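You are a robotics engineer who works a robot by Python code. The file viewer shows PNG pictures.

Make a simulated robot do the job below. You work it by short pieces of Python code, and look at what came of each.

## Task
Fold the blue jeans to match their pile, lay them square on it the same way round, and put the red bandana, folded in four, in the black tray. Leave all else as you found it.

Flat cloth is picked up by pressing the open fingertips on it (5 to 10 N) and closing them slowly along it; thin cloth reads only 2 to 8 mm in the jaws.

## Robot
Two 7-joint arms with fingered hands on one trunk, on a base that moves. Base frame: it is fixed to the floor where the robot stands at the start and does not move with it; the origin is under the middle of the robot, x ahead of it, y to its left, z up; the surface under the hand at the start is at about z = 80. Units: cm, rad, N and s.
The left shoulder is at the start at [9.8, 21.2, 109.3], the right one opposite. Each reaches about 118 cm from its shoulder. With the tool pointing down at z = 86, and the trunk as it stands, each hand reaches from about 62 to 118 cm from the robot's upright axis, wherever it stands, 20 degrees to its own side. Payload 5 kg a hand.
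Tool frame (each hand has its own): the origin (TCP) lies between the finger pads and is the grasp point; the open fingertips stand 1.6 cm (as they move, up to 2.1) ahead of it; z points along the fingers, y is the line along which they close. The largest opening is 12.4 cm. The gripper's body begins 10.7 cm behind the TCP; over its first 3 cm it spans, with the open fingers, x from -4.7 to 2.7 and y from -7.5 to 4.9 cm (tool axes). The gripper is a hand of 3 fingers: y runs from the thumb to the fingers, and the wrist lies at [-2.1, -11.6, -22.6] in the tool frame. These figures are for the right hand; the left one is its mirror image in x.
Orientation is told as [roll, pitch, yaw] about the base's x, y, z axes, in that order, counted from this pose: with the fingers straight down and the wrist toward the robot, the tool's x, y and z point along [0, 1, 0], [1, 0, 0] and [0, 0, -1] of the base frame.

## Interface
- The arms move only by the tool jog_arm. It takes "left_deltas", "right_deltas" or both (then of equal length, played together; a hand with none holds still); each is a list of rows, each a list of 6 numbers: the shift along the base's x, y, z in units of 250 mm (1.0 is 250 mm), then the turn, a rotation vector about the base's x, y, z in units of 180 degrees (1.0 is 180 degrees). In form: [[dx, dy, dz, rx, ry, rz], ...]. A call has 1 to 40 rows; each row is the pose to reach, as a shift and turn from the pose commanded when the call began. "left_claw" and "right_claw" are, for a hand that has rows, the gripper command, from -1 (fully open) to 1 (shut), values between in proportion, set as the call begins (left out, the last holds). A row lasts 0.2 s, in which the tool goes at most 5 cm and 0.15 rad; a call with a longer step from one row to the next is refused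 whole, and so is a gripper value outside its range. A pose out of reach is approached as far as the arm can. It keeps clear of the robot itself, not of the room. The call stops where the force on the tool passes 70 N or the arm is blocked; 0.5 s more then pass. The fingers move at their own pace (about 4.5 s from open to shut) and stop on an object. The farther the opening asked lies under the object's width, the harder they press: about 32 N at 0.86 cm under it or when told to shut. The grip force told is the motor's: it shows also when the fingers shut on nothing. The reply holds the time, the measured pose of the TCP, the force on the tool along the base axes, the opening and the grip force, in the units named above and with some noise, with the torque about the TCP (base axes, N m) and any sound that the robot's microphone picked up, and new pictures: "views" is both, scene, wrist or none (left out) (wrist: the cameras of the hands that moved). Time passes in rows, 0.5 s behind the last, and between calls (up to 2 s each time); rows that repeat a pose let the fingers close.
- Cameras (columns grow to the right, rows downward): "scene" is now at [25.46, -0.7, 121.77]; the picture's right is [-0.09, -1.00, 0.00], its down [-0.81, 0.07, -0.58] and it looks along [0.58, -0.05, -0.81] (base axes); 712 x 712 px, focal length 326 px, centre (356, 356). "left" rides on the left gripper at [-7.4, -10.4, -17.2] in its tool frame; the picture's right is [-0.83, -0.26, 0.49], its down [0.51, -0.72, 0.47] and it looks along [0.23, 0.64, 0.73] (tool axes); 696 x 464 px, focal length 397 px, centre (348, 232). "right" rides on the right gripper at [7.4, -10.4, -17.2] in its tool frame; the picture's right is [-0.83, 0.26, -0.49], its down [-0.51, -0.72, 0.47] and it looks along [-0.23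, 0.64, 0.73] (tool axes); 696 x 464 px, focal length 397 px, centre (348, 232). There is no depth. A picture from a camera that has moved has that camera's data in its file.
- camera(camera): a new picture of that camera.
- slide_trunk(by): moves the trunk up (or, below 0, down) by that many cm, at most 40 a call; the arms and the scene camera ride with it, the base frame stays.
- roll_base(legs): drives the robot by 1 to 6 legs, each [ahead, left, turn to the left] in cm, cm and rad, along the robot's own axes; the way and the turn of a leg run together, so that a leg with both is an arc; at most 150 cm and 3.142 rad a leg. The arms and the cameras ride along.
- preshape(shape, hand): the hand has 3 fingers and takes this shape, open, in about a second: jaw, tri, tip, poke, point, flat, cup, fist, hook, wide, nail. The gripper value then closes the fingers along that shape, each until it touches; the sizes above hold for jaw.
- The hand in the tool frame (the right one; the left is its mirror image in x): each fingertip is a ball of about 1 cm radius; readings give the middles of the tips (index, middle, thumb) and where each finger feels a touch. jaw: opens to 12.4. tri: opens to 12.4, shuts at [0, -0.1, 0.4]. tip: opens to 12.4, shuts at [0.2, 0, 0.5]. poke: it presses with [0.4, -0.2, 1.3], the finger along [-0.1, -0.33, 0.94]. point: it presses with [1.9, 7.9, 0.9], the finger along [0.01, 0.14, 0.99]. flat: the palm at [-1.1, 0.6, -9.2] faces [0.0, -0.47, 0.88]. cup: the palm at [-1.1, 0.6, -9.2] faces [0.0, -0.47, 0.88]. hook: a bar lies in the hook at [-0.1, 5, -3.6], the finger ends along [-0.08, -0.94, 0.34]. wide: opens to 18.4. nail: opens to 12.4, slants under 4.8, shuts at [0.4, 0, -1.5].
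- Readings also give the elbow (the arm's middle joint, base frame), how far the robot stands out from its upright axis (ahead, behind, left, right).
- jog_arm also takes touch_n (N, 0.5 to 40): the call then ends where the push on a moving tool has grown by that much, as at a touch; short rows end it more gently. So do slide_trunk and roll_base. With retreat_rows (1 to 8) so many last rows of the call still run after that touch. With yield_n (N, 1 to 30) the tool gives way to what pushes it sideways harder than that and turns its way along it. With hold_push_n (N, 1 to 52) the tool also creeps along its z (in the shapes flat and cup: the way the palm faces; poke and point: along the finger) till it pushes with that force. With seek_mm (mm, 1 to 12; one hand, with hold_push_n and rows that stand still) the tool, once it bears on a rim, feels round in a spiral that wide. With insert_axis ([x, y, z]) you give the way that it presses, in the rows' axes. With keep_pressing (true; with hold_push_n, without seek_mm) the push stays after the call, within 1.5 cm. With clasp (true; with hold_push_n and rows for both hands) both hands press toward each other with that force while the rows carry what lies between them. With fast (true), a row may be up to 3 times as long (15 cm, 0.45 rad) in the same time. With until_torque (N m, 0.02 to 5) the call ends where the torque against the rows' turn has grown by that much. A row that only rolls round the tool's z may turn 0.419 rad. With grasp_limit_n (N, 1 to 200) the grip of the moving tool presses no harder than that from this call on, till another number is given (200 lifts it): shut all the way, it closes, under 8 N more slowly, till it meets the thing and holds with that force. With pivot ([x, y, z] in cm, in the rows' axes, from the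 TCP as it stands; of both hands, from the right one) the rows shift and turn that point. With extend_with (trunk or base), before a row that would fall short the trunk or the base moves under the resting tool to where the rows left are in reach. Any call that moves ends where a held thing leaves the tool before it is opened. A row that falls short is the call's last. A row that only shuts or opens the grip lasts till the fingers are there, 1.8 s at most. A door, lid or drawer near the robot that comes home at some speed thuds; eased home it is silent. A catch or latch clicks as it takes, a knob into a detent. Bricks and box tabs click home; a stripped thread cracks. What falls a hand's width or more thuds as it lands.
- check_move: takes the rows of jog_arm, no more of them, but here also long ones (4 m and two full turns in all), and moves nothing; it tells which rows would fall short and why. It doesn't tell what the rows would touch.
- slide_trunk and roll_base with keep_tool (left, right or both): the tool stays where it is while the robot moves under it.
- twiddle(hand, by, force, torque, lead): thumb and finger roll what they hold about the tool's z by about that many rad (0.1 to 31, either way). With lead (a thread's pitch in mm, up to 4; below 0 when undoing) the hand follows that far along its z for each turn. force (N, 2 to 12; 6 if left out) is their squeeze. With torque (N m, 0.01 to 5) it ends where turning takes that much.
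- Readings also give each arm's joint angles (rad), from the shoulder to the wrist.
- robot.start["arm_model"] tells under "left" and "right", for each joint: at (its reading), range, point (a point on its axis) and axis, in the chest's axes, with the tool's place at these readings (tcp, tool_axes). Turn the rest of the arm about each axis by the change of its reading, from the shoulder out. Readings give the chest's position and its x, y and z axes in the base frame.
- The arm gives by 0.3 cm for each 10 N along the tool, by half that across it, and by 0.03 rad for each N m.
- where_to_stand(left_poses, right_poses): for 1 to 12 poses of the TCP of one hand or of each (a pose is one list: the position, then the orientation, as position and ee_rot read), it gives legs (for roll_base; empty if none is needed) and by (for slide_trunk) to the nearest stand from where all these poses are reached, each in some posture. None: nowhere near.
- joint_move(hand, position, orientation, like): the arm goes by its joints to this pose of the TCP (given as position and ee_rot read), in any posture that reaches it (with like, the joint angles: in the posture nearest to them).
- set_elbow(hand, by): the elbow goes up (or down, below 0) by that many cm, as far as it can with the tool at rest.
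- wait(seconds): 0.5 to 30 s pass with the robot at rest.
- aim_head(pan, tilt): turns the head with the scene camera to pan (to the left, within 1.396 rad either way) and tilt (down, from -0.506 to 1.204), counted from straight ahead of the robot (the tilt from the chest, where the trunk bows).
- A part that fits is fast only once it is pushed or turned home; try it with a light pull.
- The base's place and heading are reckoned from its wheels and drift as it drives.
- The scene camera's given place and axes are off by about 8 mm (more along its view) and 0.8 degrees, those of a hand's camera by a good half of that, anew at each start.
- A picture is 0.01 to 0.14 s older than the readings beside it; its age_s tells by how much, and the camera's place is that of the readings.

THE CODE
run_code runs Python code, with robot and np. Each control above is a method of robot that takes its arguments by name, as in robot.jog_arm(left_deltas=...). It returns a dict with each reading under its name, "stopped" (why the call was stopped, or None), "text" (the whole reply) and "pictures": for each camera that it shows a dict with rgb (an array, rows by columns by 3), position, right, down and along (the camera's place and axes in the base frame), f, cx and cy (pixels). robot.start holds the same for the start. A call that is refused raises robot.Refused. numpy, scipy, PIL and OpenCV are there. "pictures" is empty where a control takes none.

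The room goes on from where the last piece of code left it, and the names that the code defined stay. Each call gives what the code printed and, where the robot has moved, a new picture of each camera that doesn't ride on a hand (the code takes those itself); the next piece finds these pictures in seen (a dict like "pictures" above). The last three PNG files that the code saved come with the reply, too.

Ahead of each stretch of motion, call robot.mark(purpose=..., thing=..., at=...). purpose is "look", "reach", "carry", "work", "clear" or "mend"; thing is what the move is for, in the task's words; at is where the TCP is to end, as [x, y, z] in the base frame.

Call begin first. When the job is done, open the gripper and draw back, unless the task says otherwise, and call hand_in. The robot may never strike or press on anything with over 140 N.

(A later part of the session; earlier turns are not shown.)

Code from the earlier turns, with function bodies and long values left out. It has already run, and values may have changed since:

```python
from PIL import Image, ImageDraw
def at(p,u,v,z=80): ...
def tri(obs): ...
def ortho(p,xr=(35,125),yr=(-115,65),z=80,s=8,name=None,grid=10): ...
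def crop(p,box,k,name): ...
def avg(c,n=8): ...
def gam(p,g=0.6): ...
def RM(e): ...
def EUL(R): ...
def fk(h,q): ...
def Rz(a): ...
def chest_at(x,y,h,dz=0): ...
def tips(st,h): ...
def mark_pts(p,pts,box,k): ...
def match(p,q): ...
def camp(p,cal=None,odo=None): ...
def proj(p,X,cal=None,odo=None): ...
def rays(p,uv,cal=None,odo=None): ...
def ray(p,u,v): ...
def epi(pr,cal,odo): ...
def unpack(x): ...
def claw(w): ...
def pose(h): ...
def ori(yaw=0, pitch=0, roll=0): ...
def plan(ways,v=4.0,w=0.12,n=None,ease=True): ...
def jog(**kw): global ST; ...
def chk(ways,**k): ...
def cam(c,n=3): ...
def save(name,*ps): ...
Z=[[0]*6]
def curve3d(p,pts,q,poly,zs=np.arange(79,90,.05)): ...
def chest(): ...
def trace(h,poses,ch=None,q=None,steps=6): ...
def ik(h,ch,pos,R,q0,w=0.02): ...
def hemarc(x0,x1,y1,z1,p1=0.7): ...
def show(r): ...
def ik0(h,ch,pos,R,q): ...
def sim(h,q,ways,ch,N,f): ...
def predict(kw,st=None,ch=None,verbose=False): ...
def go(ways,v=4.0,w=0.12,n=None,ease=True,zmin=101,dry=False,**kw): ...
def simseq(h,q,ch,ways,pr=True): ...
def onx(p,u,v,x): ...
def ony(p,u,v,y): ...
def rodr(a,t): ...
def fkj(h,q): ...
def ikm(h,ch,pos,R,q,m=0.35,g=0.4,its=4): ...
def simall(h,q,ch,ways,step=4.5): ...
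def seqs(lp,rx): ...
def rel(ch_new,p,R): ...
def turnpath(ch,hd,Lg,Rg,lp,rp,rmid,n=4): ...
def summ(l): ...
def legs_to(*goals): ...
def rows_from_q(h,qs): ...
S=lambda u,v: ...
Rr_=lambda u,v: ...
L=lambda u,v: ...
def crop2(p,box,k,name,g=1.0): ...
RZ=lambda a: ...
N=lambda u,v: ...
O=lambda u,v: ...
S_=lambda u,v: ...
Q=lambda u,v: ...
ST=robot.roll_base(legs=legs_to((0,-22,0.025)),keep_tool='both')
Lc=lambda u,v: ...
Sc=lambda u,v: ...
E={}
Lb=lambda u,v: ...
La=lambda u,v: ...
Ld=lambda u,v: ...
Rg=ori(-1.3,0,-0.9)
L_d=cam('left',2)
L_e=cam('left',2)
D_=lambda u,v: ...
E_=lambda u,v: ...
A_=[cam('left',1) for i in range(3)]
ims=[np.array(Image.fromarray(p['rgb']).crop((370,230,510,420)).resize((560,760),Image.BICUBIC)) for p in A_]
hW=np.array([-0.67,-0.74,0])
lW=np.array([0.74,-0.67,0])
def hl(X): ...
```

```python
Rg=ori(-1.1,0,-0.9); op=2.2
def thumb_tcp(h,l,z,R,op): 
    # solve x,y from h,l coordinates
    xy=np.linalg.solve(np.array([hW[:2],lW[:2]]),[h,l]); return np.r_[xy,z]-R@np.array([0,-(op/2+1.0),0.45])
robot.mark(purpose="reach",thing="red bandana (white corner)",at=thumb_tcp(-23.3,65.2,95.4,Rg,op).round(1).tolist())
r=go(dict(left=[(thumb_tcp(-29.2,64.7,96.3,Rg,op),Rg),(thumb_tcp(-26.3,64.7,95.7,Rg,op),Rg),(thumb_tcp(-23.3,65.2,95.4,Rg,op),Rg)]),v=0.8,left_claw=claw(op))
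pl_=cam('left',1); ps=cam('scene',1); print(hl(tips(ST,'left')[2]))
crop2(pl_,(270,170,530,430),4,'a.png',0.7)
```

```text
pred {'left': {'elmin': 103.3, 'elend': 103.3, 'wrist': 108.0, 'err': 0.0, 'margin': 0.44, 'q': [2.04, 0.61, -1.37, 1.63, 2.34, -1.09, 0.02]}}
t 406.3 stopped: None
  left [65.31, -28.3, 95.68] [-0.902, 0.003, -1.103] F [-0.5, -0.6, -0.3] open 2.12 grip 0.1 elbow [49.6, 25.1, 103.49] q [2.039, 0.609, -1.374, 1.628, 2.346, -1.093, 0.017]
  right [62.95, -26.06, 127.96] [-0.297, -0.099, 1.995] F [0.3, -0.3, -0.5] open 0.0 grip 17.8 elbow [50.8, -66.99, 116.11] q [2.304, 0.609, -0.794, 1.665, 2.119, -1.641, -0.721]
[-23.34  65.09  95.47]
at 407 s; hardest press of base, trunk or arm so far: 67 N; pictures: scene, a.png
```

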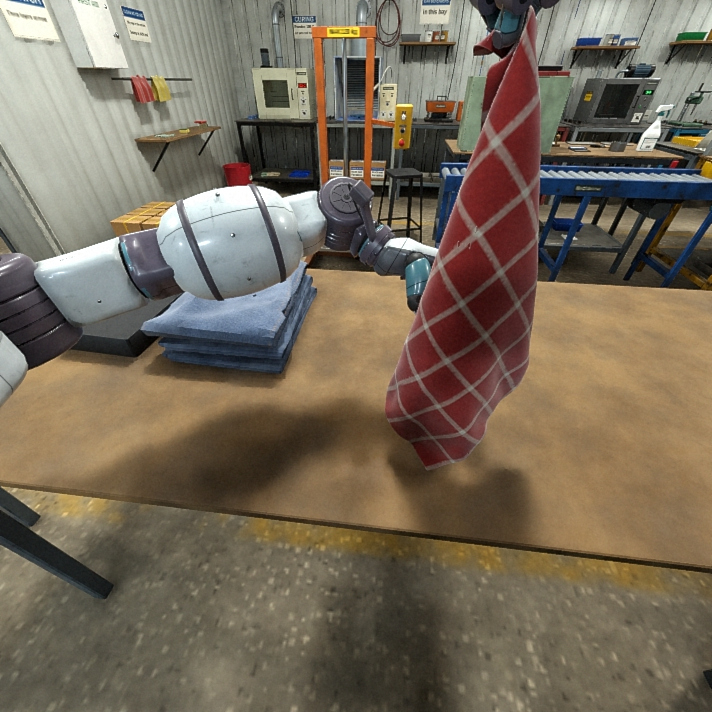

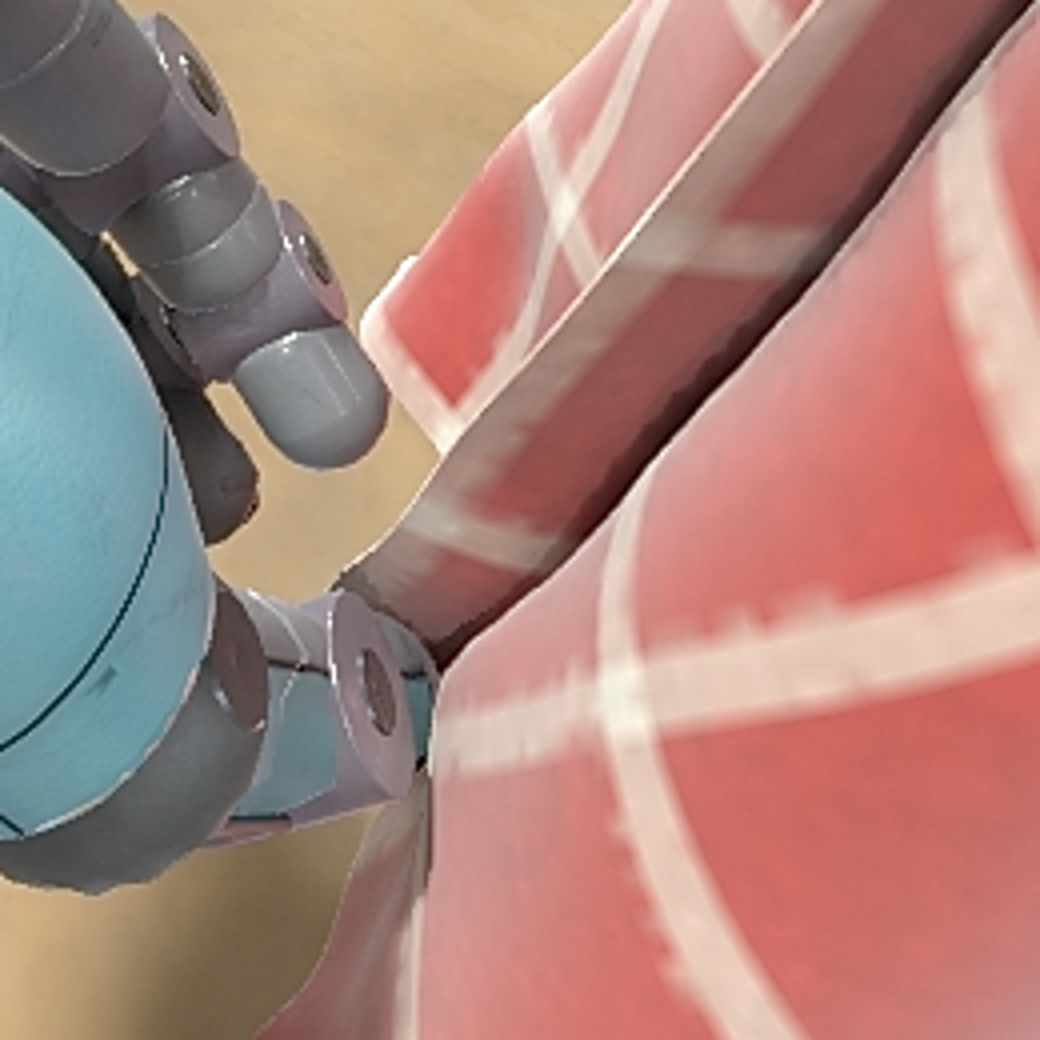

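```python
p,R=pose('left')
r=go(dict(left=[(p+1.2*hW+0.3*lW,Rg)]),v=0.5)
p1=cam('left',1)
p,R=pose('left')
r=go(dict(left=[(p-0.6*Rg[:,1]+0.2*hW,Rg)]),n=8,ease=False,left_claw=1,grasp_limit_n=18)
pl_=cam('left',1); print(ST['left_opening'])
crop2(p1,(270,170,530,430),3.6,'a.png',0.7); crop2(pl_,(270,170,530,430),3.6,'b.png',0.7)
```

```text
pred {'left': {'elmin': 103.5, 'elend': 103.5, 'wrist': 108.0, 'err': 0.0, 'margin': 0.52, 'q': [2.04, 0.6, -1.38, 1.65, 2.34, -1.07, 0.03]}}
t 407.6 stopped: None
  left [64.72, -29.4, 95.68] [-0.901, 0.004, -1.094] F [-0.5, 0.0, -0.4] open 2.12 grip 0.0 elbow [49.8, 24.81, 103.42] q [2.039, 0.602, -1.375, 1.649, 2.33, -1.066, 0.044]
  right [62.96, -26.07, 127.96] [-0.297, -0.099, 1.995] F [0.4, -0.3, -0.7] open 0.0 grip 17.9 elbow [50.8, -66.99, 116.11] q [2.304, 0.609, -0.794, 1.665, 2.119, -1.641, -0.721]
pred {'left': {'elmin': 103.3, 'elend': 103.3, 'wrist': 108.0, 'err': 0.0, 'margin': 0.53, 'q': [2.04, 0.61, -1.37, 1.66, 2.33, -1.07, 0.04]}}
t 410.3 stopped: None
  left [64.4, -29.05, 95.66] [-0.904, -0.005, -1.101] F [-0.6, 0.0, -0.4] open 0.0 grip 18.1 elbow [49.58, 25.09, 103.1] q [2.03, 0.609, -1.367, 1.656, 2.335, -1.07, 0.033]
  right [62.97, -26.06, 127.95] [-0.297, -0.099, 1.995] F [0.4, -0.2, -0.6] open 0.0 grip 17.9 elbow [50.89, -66.98, 116.11] q [2.304, 0.609, -0.794, 1.665, 2.119, -1.641, -0.721]
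0.0
at 411 s; hardest press of base, trunk or arm so far: 67 N; pictures: scene, a.png, b.png
```

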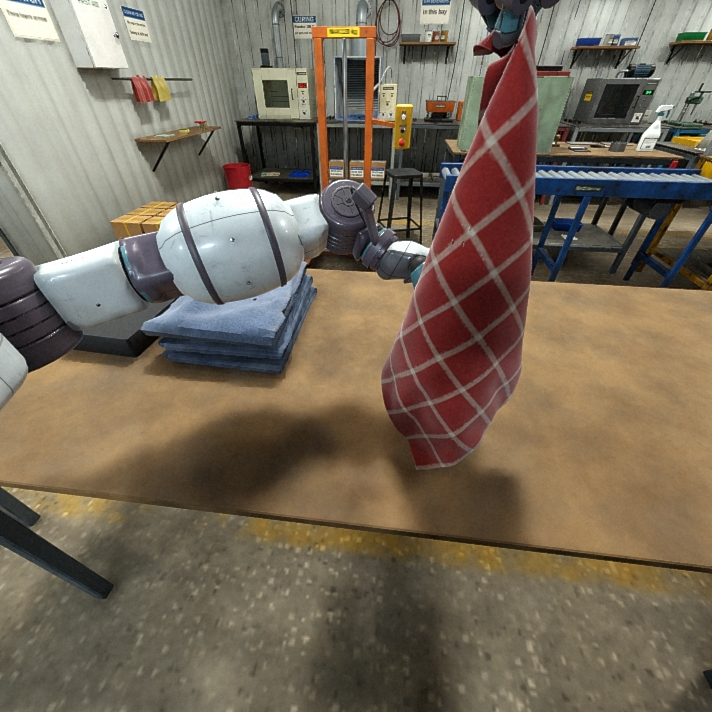

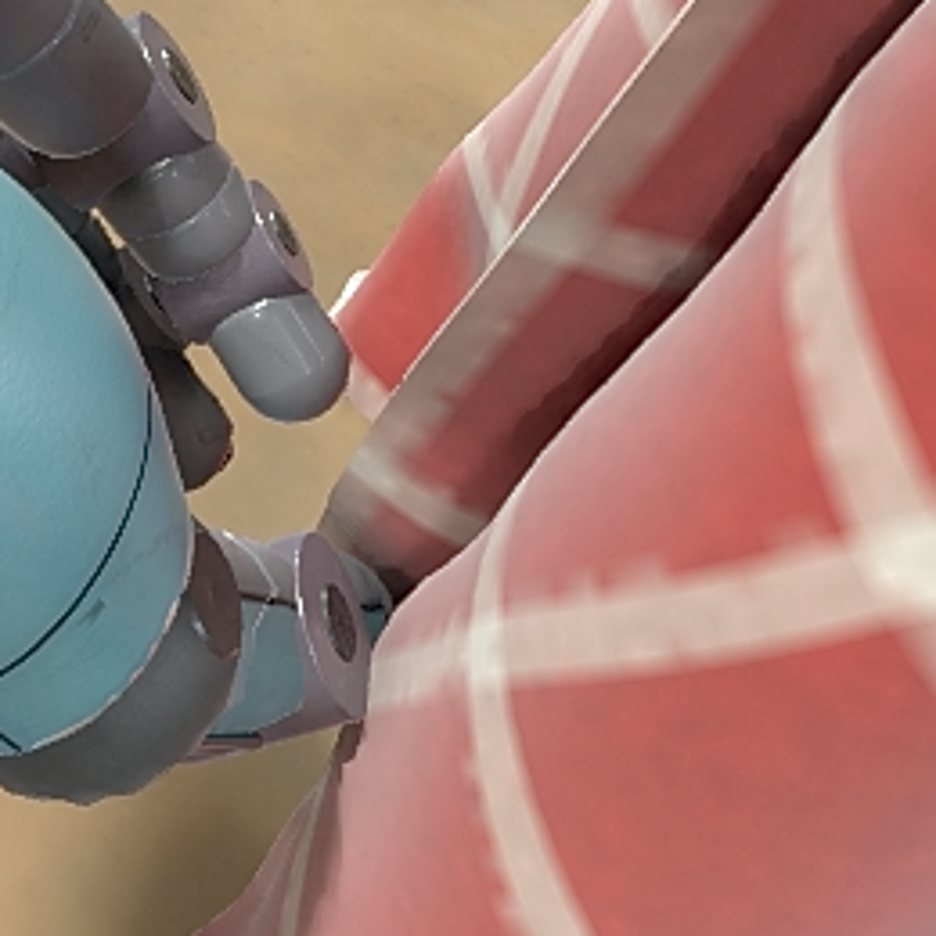

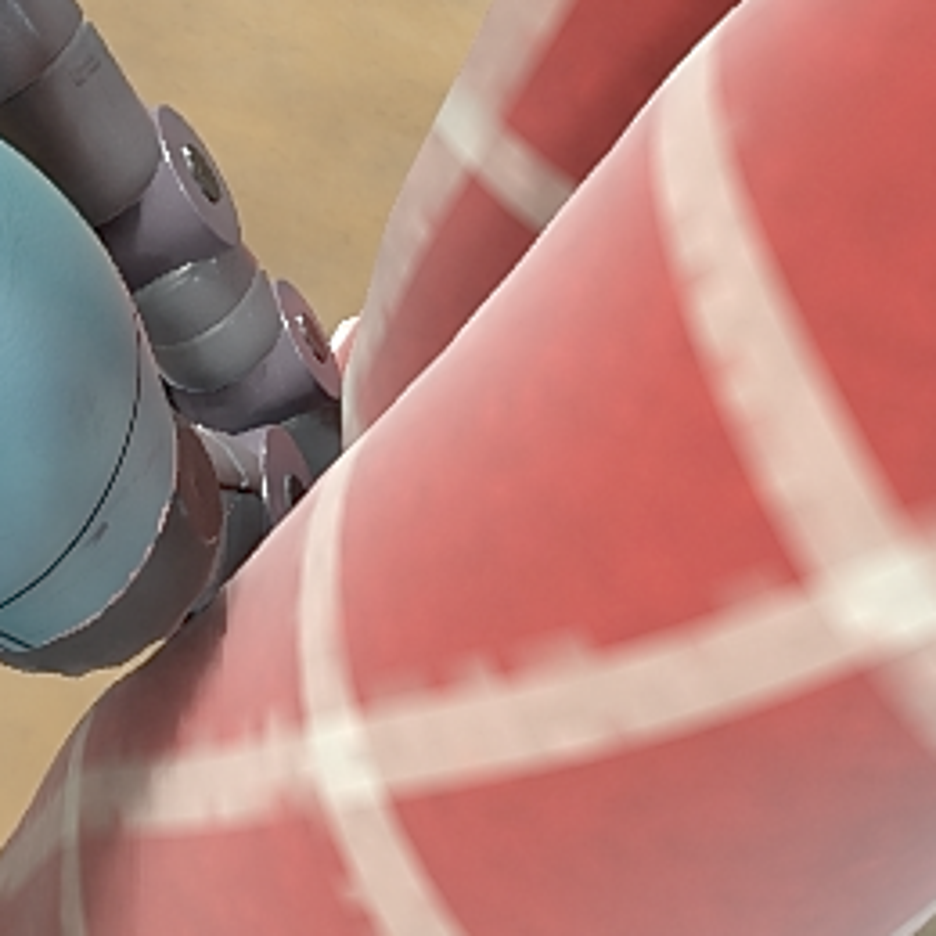

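```python
robot.mark(purpose="work",thing="red bandana (spread it between the hands)",at=[72,-14,108])
r=go(dict(left=[((70,-26,98),ori(-1.05,0,-0.85)),((75,-18,106),ori(-0.8,0,-0.7))],
          right=[((63,-27.5,127),ori(1.8,-0.1,-0.25)),((65,-32,124.5),ori(1.2,0,-0.1))]),v=2.0)
ps=cam('scene',1); pl_=cam('left',1); pr_=cam('right',1)
save('b.png',pl_,pr_)
```

```text
pred {'left': {'elmin': 103.3, 'elend': 111.7, 'wrist': 108.1, 'err': 0.0, 'margin': 0.53, 'q': [2.24, 0.74, -1.37, 1.56, 2.21, -1.1, 0.17]}, 'right': {'elmin': 116.1, 'elend': 118.5, 'wrist': 147.1, 'err': 0.0, 'margin': 0.37, 'q': [2.4, 0.77, -0.97, 1.79, 1.86, -1.6, -0.05]}}
t 415.4 stopped: None
  left [75.0, -17.95, 106.05] [-0.693, -0.002, -0.798] F [-0.7, -0.3, -0.5] open 0.0 grip 3.1 elbow [46.21, 30.29, 111.79] q [2.25, 0.742, -1.375, 1.567, 2.208, -1.1, 0.175]
  right [64.99, -31.99, 124.47] [-0.102, -0.005, 1.202] F [0.1, -0.2, -0.3] open 0.0 grip 17.8 elbow [45.7, -73.32, 118.6] q [2.407, 0.78, -0.976, 1.792, 1.864, -1.587, -0.054]
at 418 s; hardest press of base, trunk or arm so far: 67 N; pictures: scene, b.png
```

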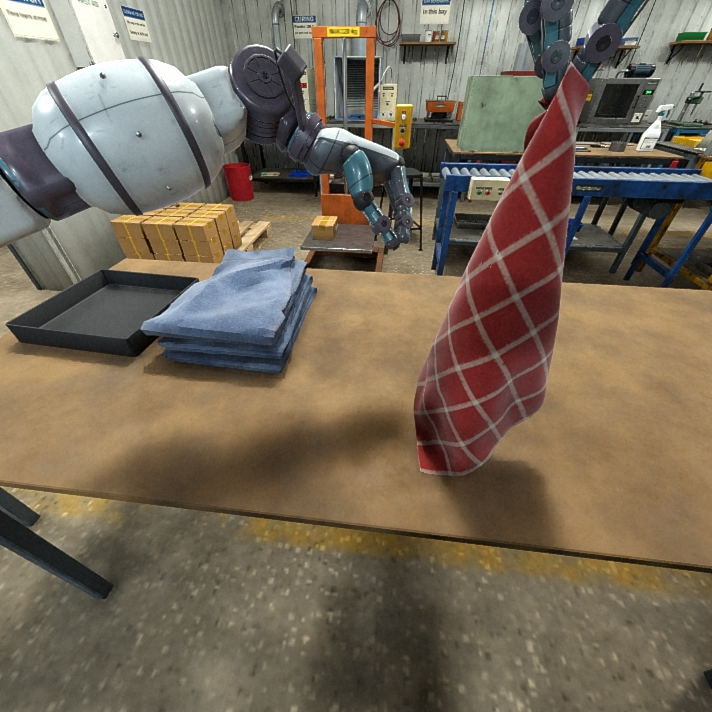

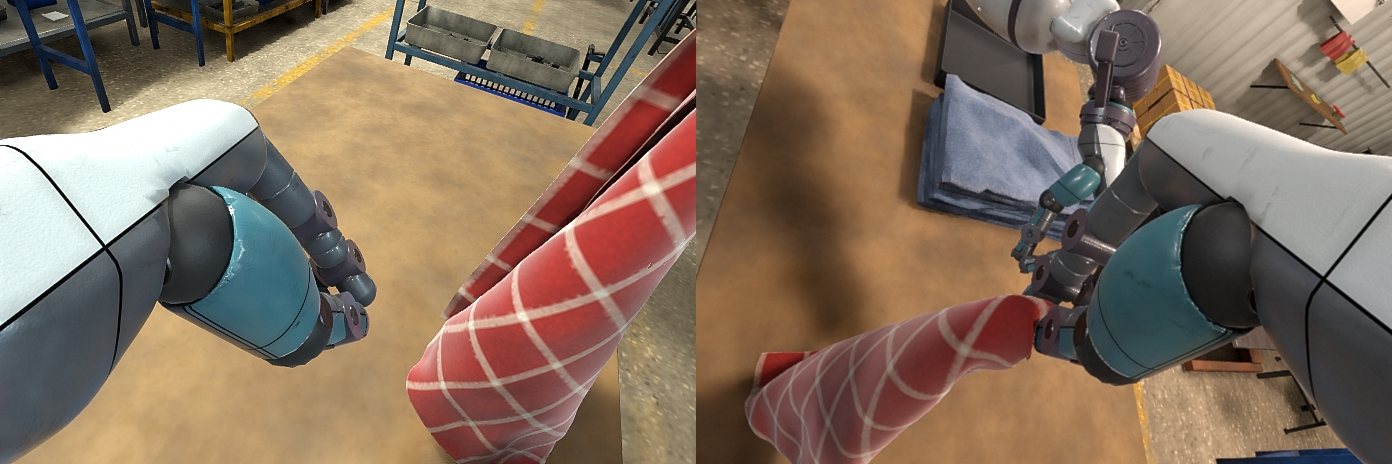

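```python
L_f=cam('left',2); R_f=cam('right',2); ps=cam('scene',2)
crop2(L_f,(390,130,640,400),4,'a.png',0.7); crop2(R_f,(20,290,260,464),4.5,'b.png',0.7)
```

```text
at 418 s; hardest press of base, trunk or arm so far: 67 N; pictures: a.png, b.png
```

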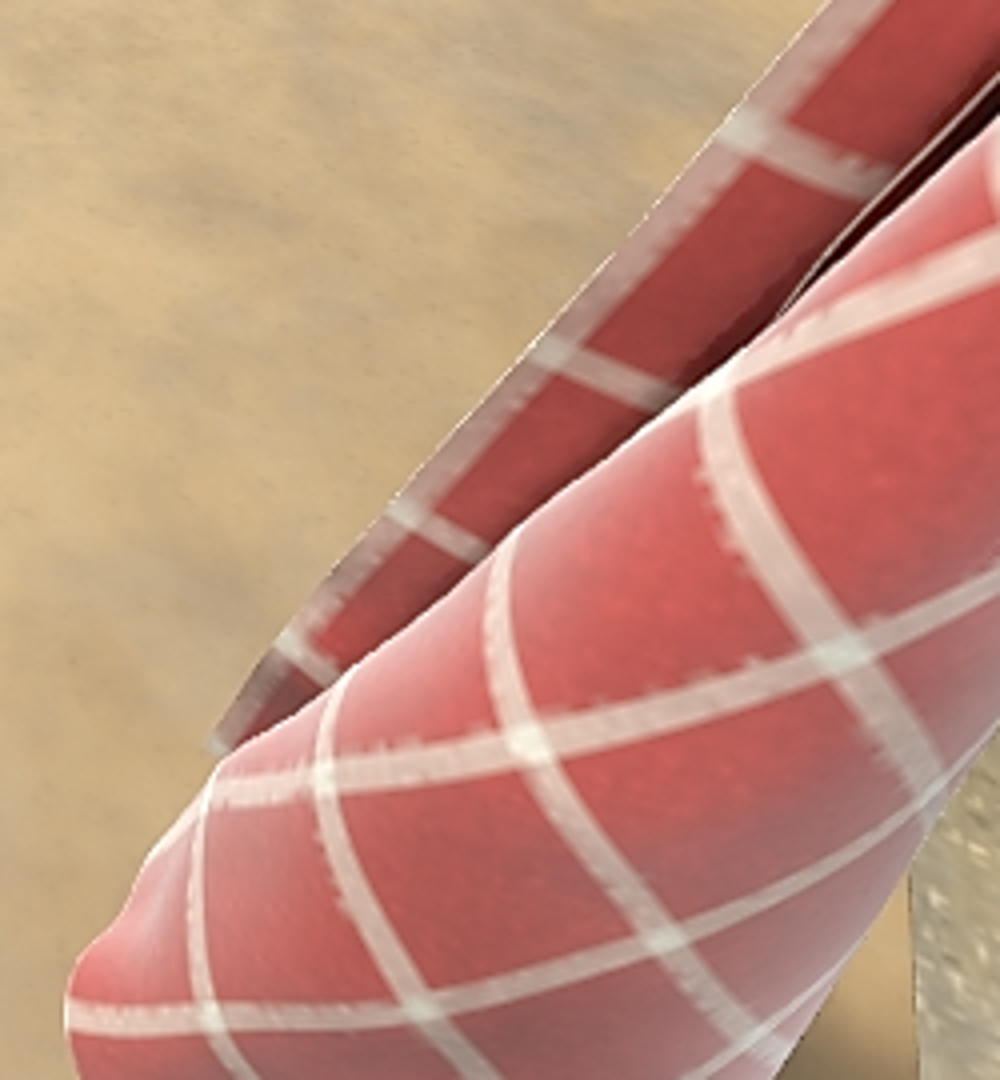

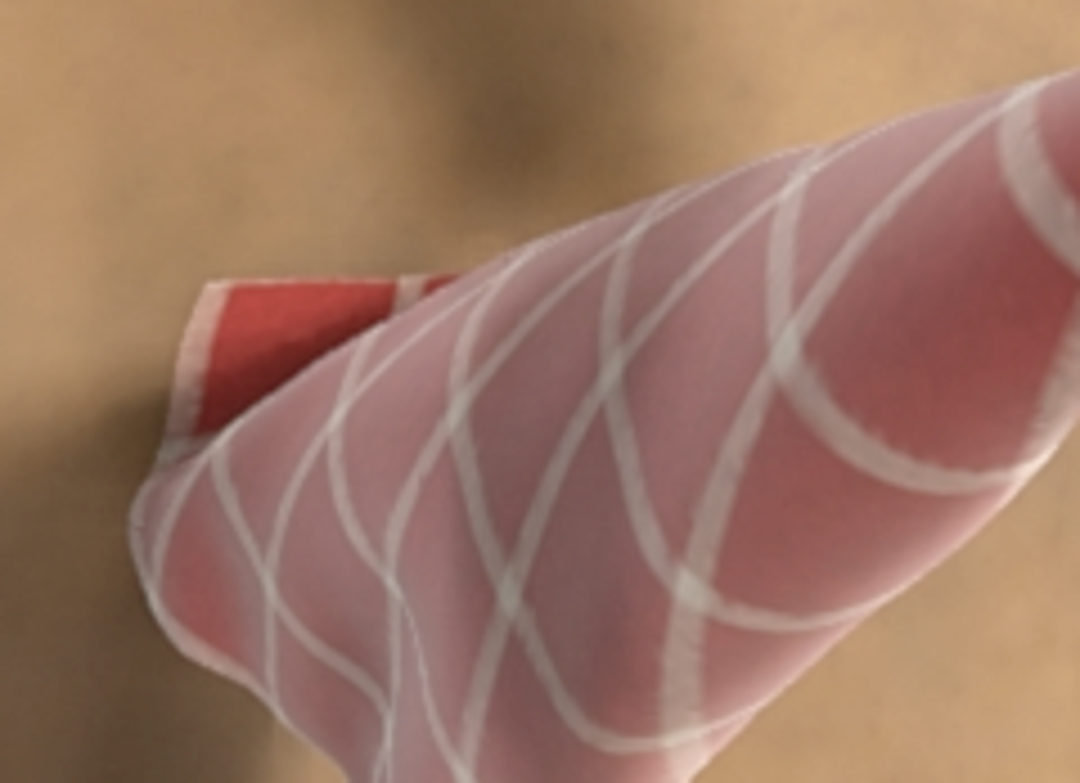

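```python
robot.mark(purpose="mend",thing="red bandana (white corner)",at=[74,-30,95])
Rg=ori(-1.3,0,-0.82)
r=go(dict(left=[((76,-24,100),ori(-1.1,0,-0.78)),((74,-30,95),Rg)]),v=2.5,left_claw=claw(3.0))
L_g=cam('left',2); ps=cam('scene',1)
crop2(L_g,(300,130,600,430),3.4,'a.png',0.7)
```

```text
pred {'left': {'elmin': 104.4, 'elend': 104.4, 'wrist': 108.8, 'err': 0.0, 'margin': 0.5, 'q': [2.08, 0.37, -1.36, 1.2, 2.36, -1.39, -0.26]}}
t 420.0 stopped: None
  left [73.92, -30.03, 94.96] [-0.82, -0.003, -1.3] F [-0.8, -0.5, -0.4] open 2.9 grip 0.1 elbow [54.6, 14.59, 104.19] q [2.072, 0.367, -1.354, 1.199, 2.356, -1.395, -0.257]
  right [65.0, -31.98, 124.48] [-0.103, -0.005, 1.204] F [0.3, 0.0, -0.6] open 0.0 grip 18.3 elbow [45.71, -73.39, 118.68] q [2.405, 0.78, -0.977, 1.794, 1.862, -1.587, -0.056]
at 420 s; hardest press of base, trunk or arm so far: 67 N; pictures: scene, a.png
```

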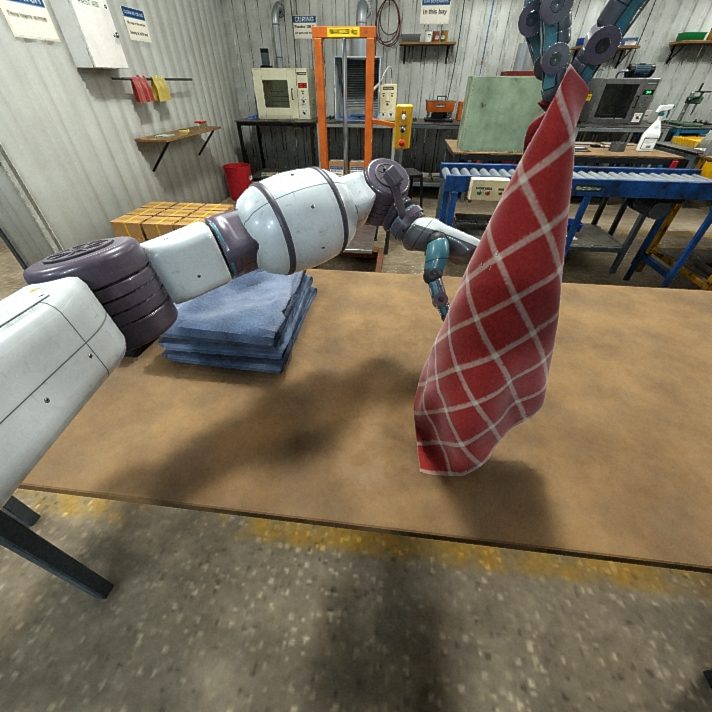

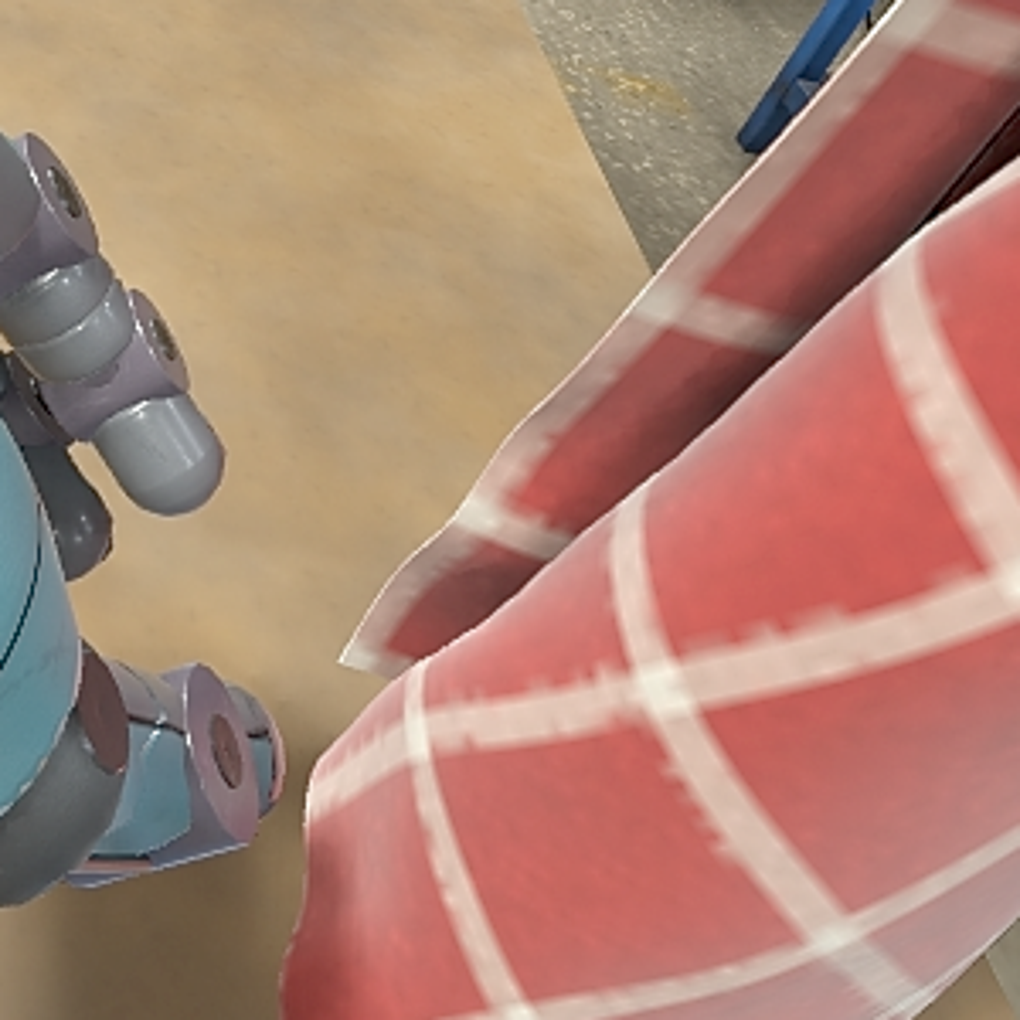

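```python
F_=lambda u,v:(L_f,390+u/4,130+v/4); G_=lambda u,v:(L_g,300+u/3.4,130+v/3.4)
for n,o in [('W',[F_(207,747),G_(338,660)]),('w5',[F_(276,638),G_(455,512)]),('w10',[F_(388,503),G_(632,303)]),('w15',[F_(535,340),G_(895,15)]),('x20',[F_(203,798),G_(415,733)]),('x20b',[F_(323,775),G_(660,692)]),('x15',[F_(210,1018),G_(515,1008)])]:
    X,res=tri(o); E[n]=X; print(n,X.round(1),[r_.tolist() for r_ in res])
print(L_g['position'],L_f['position'])
for n,P,pts in (('g',G_,[(425,660),(520,595),(645,480),(310,790)]),('f',F_,[(222,765),(290,715),(345,675)])):
    for u,v in pts: print(n,(u,v),[at(*P(u,v),z).round(1).tolist() for z in (88,91,94)])
```

```text
W [ 69.6 -32.1  91.7] [[0.3, -0.4], [-0.2, 0.7]]
w5 [ 69.5 -31.6  97. ] [[0.2, -0.4], [-0.1, 0.8]]
w10 [ 68.9 -31.7 101.9] [[-0.1, 0.2], [0.0, -0.3]]
w15 [ 68.1 -31.7 106.9] [[-0.1, 0.7], [-0.1, -1.3]]
x20 [ 69.3 -29.2  93.8] [[1.2, -1.5], [-0.9, 3.0]]
x20b [ 67.7 -27.6  98.4] [[0.5, -0.8], [-0.4, 1.6]]
x15 [ 67.1 -25.8  91.4] [[1.8, -1.8], [-1.5, 4.0]]
[ 78.43 -18.01 112.03] [ 71.53  -6.81 123.96]
g (425, 660) [[65.7, -35.1, 88.0], [67.3, -32.9, 91.0], [68.9, -30.8, 94.0]]
g (520, 595) [[62.8, -37.4, 88.0], [64.7, -35.0, 91.0], [66.7, -32.6, 94.0]]
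g (645, 480) [[57.9, -42.2, 88.0], [60.5, -39.2, 91.0], [63.0, -36.2, 94.0]]
g (310, 790) [[68.9, -31.4, 88.0], [70.1, -29.7, 91.0], [71.3, -28.0, 94.0]]
f (222, 765) [[68.8, -34.6, 88.0], [69.0, -32.3, 91.0], [69.2, -30.0, 94.0]]
f (290, 715) [[67.6, -37.3, 88.0], [67.9, -34.8, 91.0], [68.3, -32.2, 94.0]]
f (345, 675) [[66.6, -39.7, 88.0], [67.0, -36.9, 91.0], [67.4, -34.2, 94.0]]
at 420 s; hardest press of base, trunk or arm so far: 67 N; pictures: none, as the robot has not moved
```

```python
Rg=ori(-1.35,0,-0.85); op=2.0
tt=lambda X:np.array(X,float)-Rg@np.array([0,-(op/2+1.0),0.45])
robot.mark(purpose="mend",thing="red bandana (white corner)",at=tt((66.6,-33,94.2)).round(1).tolist())
r=go(dict(left=[(tt((72,-30.2,99.5)),Rg),(tt((69.2,-30.5,99.3)),Rg),(tt((67.4,-31.9,97.3)),Rg),(tt((66.6,-33.0,94.3)),Rg)]),v=0.9,left_claw=claw(op))
pl_=cam('left',1); print(tips(ST,'left').round(1))
crop2(pl_,(270,150,550,430),3.7,'a.png',0.7)
```

```text
pred {'left': {'elmin': 103.3, 'elend': 103.3, 'wrist': 107.9, 'err': 0.0, 'margin': 0.46, 'q': [2.05, 0.36, -1.37, 1.37, 2.35, -1.3, -0.17]}}
t 424.5 stopped: None
  left [67.34, -34.9, 94.63] [-0.853, 0.005, -1.347] F [-0.7, -0.2, -0.3] open 1.97 grip 0.0 elbow [54.6, 14.41, 103.8] q [2.061, 0.363, -1.388, 1.363, 2.37, -1.297, -0.171]
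  right [64.98, -31.98, 124.5] [-0.103, -0.005, 1.204] F [0.3, -0.1, -0.6] open 0.0 grip 18.2 elbow [45.71, -73.39, 118.68] q [2.405, 0.78, -0.977, 1.794, 1.862, -1.585, -0.056]
[[ 66.8 -37.   94.9]
 [ 68.4 -36.7  93.2]
 [ 66.6 -33.   94.5]]
at 425 s; hardest press of base, trunk or arm so far: 67 N; pictures: scene, a.png
```

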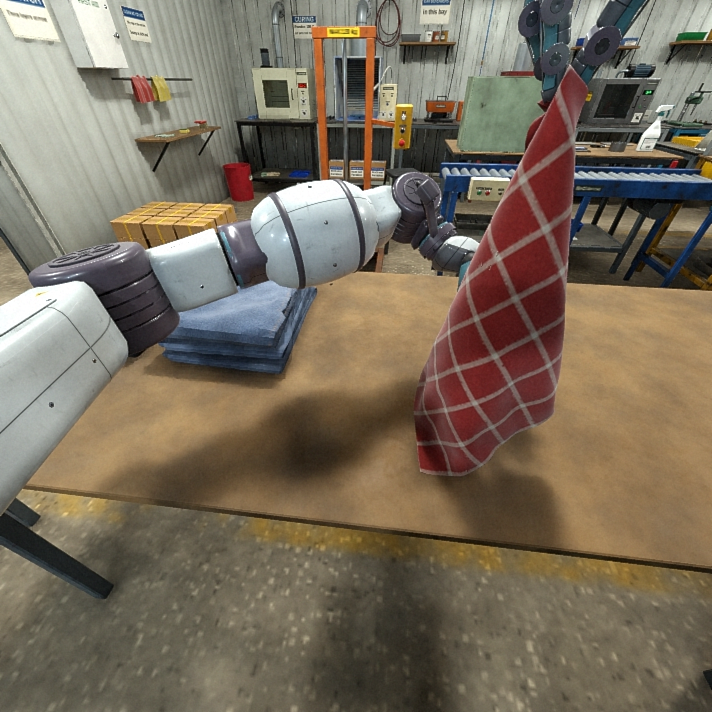

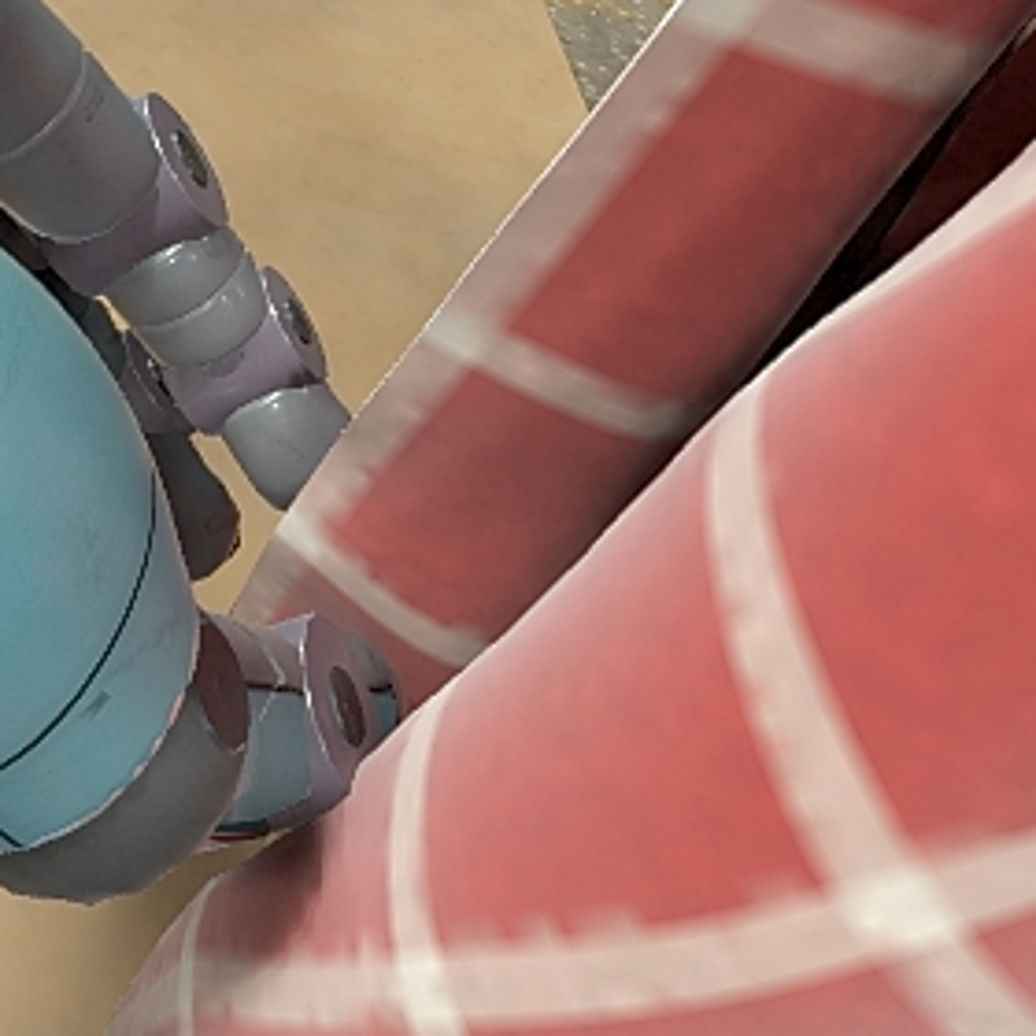

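```python
p,R=pose('left')
r=go(dict(left=[(p-0.7*Rg[:,1]+[-0.2,0,-0.5],Rg)]),n=8,ease=False,left_claw=1,grasp_limit_n=18)
r=jog(left_deltas=Z*2,left_claw=1)
p1=cam('left',1)
robot.mark(purpose="work",thing="red bandana (spread it between the hands)",at=[76,-27,101])
r=go(dict(left=[((72,-33,96),ori(-1.25,0,-0.82)),((76,-27,101),ori(-1.0,0,-0.75))]),v=1.8)
pl_=cam('left',1); ps=cam('scene',1)
save('b.png',p1,pl_)
```

```text
pred {'left': {'elmin': 103.4, 'elend': 103.4, 'wrist': 107.4, 'err': 0.0, 'margin': 0.49, 'q': [2.05, 0.38, -1.39, 1.38, 2.37, -1.29, -0.18]}}
t 427.0 stopped: None
  left [67.05, -34.11, 94.11] [-0.848, 0.004, -1.354] F [-0.6, -0.3, 0.3] open 0.0 grip 18.1 elbow [54.4, 15.08, 103.4] q [2.053, 0.377, -1.382, 1.379, 2.361, -1.302, -0.178]
  right [64.98, -31.97, 124.47] [-0.103, -0.005, 1.204] F [0.2, 0.1, -1.1] open 0.0 grip 18.0 elbow [45.71, -73.39, 118.68] q [2.405, 0.78, -0.977, 1.794, 1.862, -1.585, -0.056]
t 428.0 stopped: None
  left [67.05, -34.12, 94.11] [-0.848, 0.004, -1.354] F [-0.5, -0.4, 0.3] open 0.0 grip 18.0 elbow [54.38, 14.99, 103.38] q [2.053, 0.377, -1.382, 1.379, 2.361, -1.302, -0.178]
  right [64.99, -31.97, 124.47] [-0.103, -0.005, 1.204] F [0.2, 0.1, -1.1] open 0.0 grip 17.7 elbow [45.71, -73.39, 118.68] q [2.405, 0.78, -0.977, 1.794, 1.862, -1.585, -0.056]
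pred {'left': {'elmin': 103.5, 'elend': 108.8, 'wrist': 107.7, 'err': 0.0, 'margin': 0.5, 'q': [2.17, 0.53, -1.38, 1.38, 2.28, -1.16, -0.01]}}
t 431.1 stopped: None
  left [76.05, -27.0, 100.96] [-0.751, -0.007, -0.998] F [-0.6, -0.8, -0.4] open 0.0 grip 17.8 elbow [51.89, 21.7, 108.72] q [2.168, 0.529, -1.381, 1.388, 2.285, -1.157, -0.012]
  right [64.99, -31.96, 124.47] [-0.103, -0.005, 1.204] F [0.3, 0.3, -0.8] open 0.0 grip 17.8 elbow [45.71, -73.39, 118.68] q [2.405, 0.78, -0.977, 1.794, 1.862, -1.585, -0.056]
at 432 s; hardest press of base, trunk or arm so far: 67 N; pictures: scene, b.png
```

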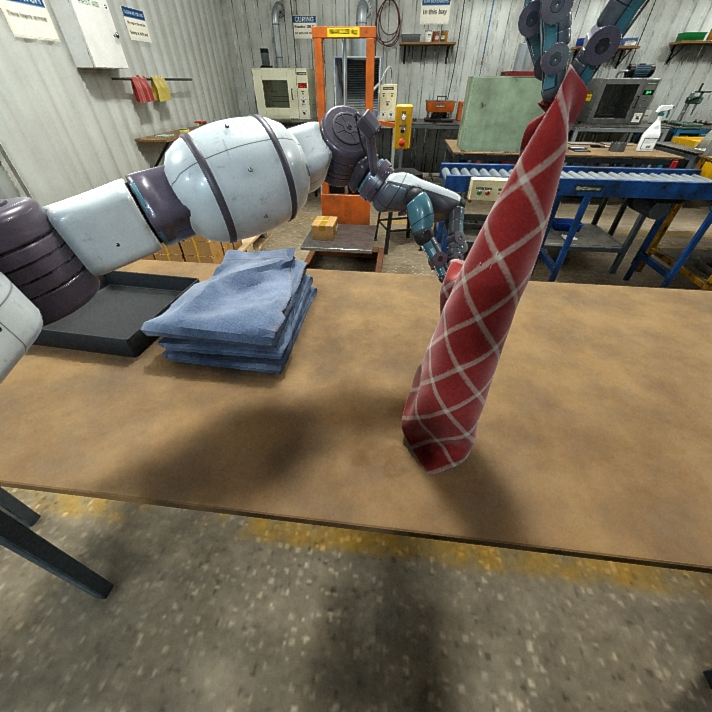

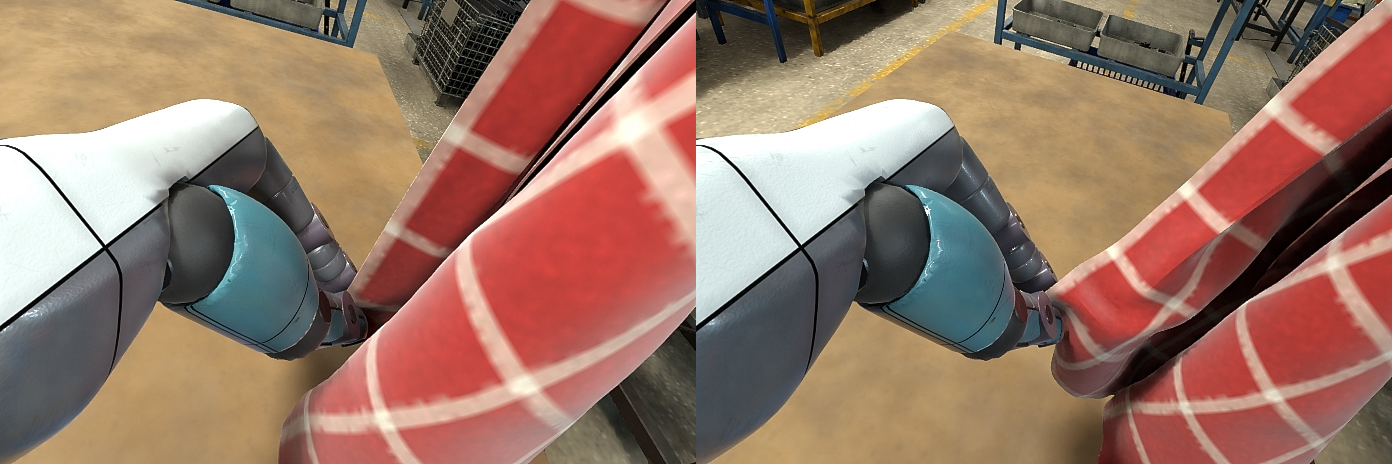

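```python
robot.mark(purpose="work",thing="red bandana (spread it between the hands)",at=[70,-11,119])
r=go(dict(left=[((76,-18,110),ori(-0.6,0,-0.55)),((70,-11,119),ori(-0.15,0,-0.35))],
          right=[((66.5,-36,123),ori(0.6,0.15,0)),((69,-39.5,120),ori(0.0,0.3,0.1))]),v=2.2)
ps=cam('scene',1); pl_=cam('left',1); pr_=cam('right',1)
save('b.png',pl_,pr_)
```

```text
pred {'left': {'elmin': 109.2, 'elend': 124.5, 'wrist': 116.6, 'err': 0.0, 'margin': 0.28, 'q': [2.67, 0.89, -1.5, 1.91, 1.68, -1.24, 1.05]}, 'right': {'elmin': 118.8, 'elend': 124.8, 'wrist': 144.6, 'err': 0.0, 'margin': 0.27, 'q': [2.66, 0.86, -1.41, 1.74, 1.73, -1.74, 0.99]}}
t 435.2 stopped: None
  left [69.96, -11.02, 119.06] [-0.351, 0.002, -0.15] F [-0.4, -1.0, -0.8] open 0.0 grip 17.8 elbow [38.01, 35.4, 123.7] q [2.641, 0.892, -1.45, 1.911, 1.662, -1.265, 1.054]
  right [69.01, -39.56, 120.06] [0.101, 0.304, -0.003] F [0.4, 0.3, -0.6] open 0.0 grip 17.8 elbow [43.41, -75.01, 121.2] q [2.513, 0.833, -1.211, 1.737, 1.655, -1.848, 1.005]
at 438 s; hardest press of base, trunk or arm so far: 67 N; pictures: scene, b.png
```

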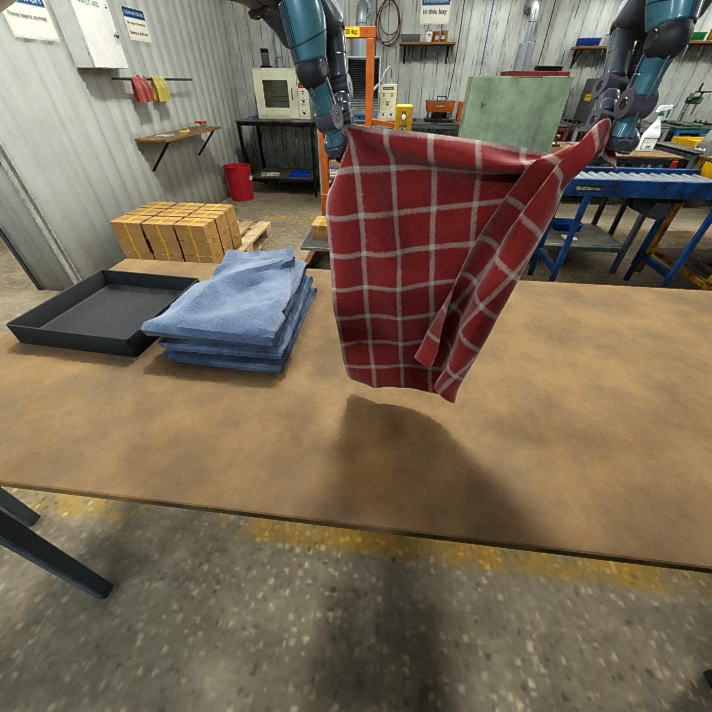

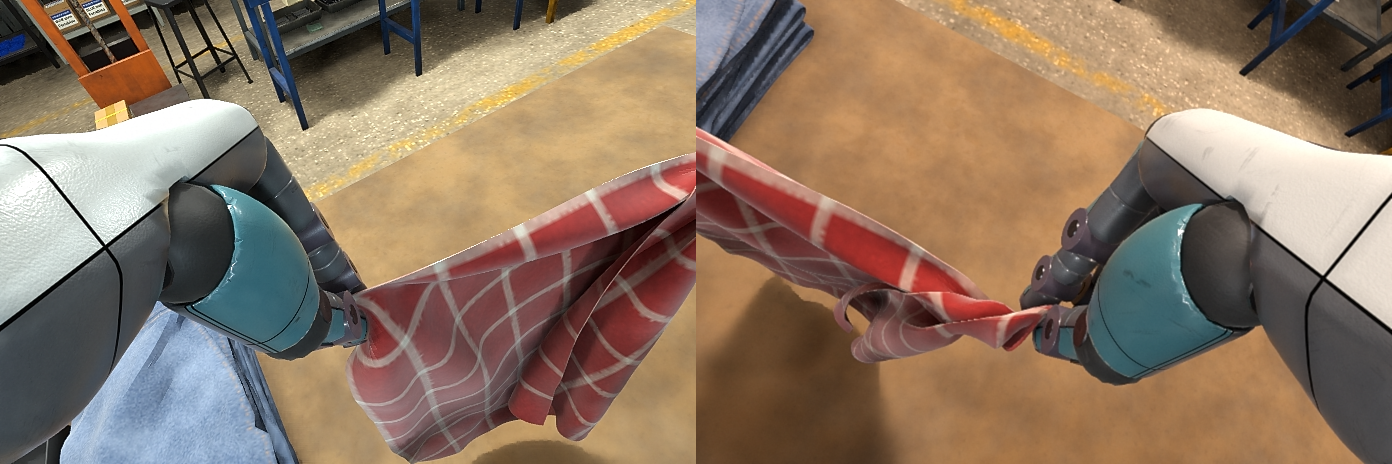

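```python
ps=cam('scene',2); pl_=cam('left',2); pr_=cam('right',2)
crop2(ps,(300,90,660,420),3.3,'a.png',0.7); crop2(pr_,(100,200,420,400),3.6,'b.png',0.7); crop2(pl_,(440,130,696,464),3,'c.png',0.7)
```

```text
at 438 s; hardest press of base, trunk or arm so far: 67 N; pictures: a.png, b.png, c.png
```

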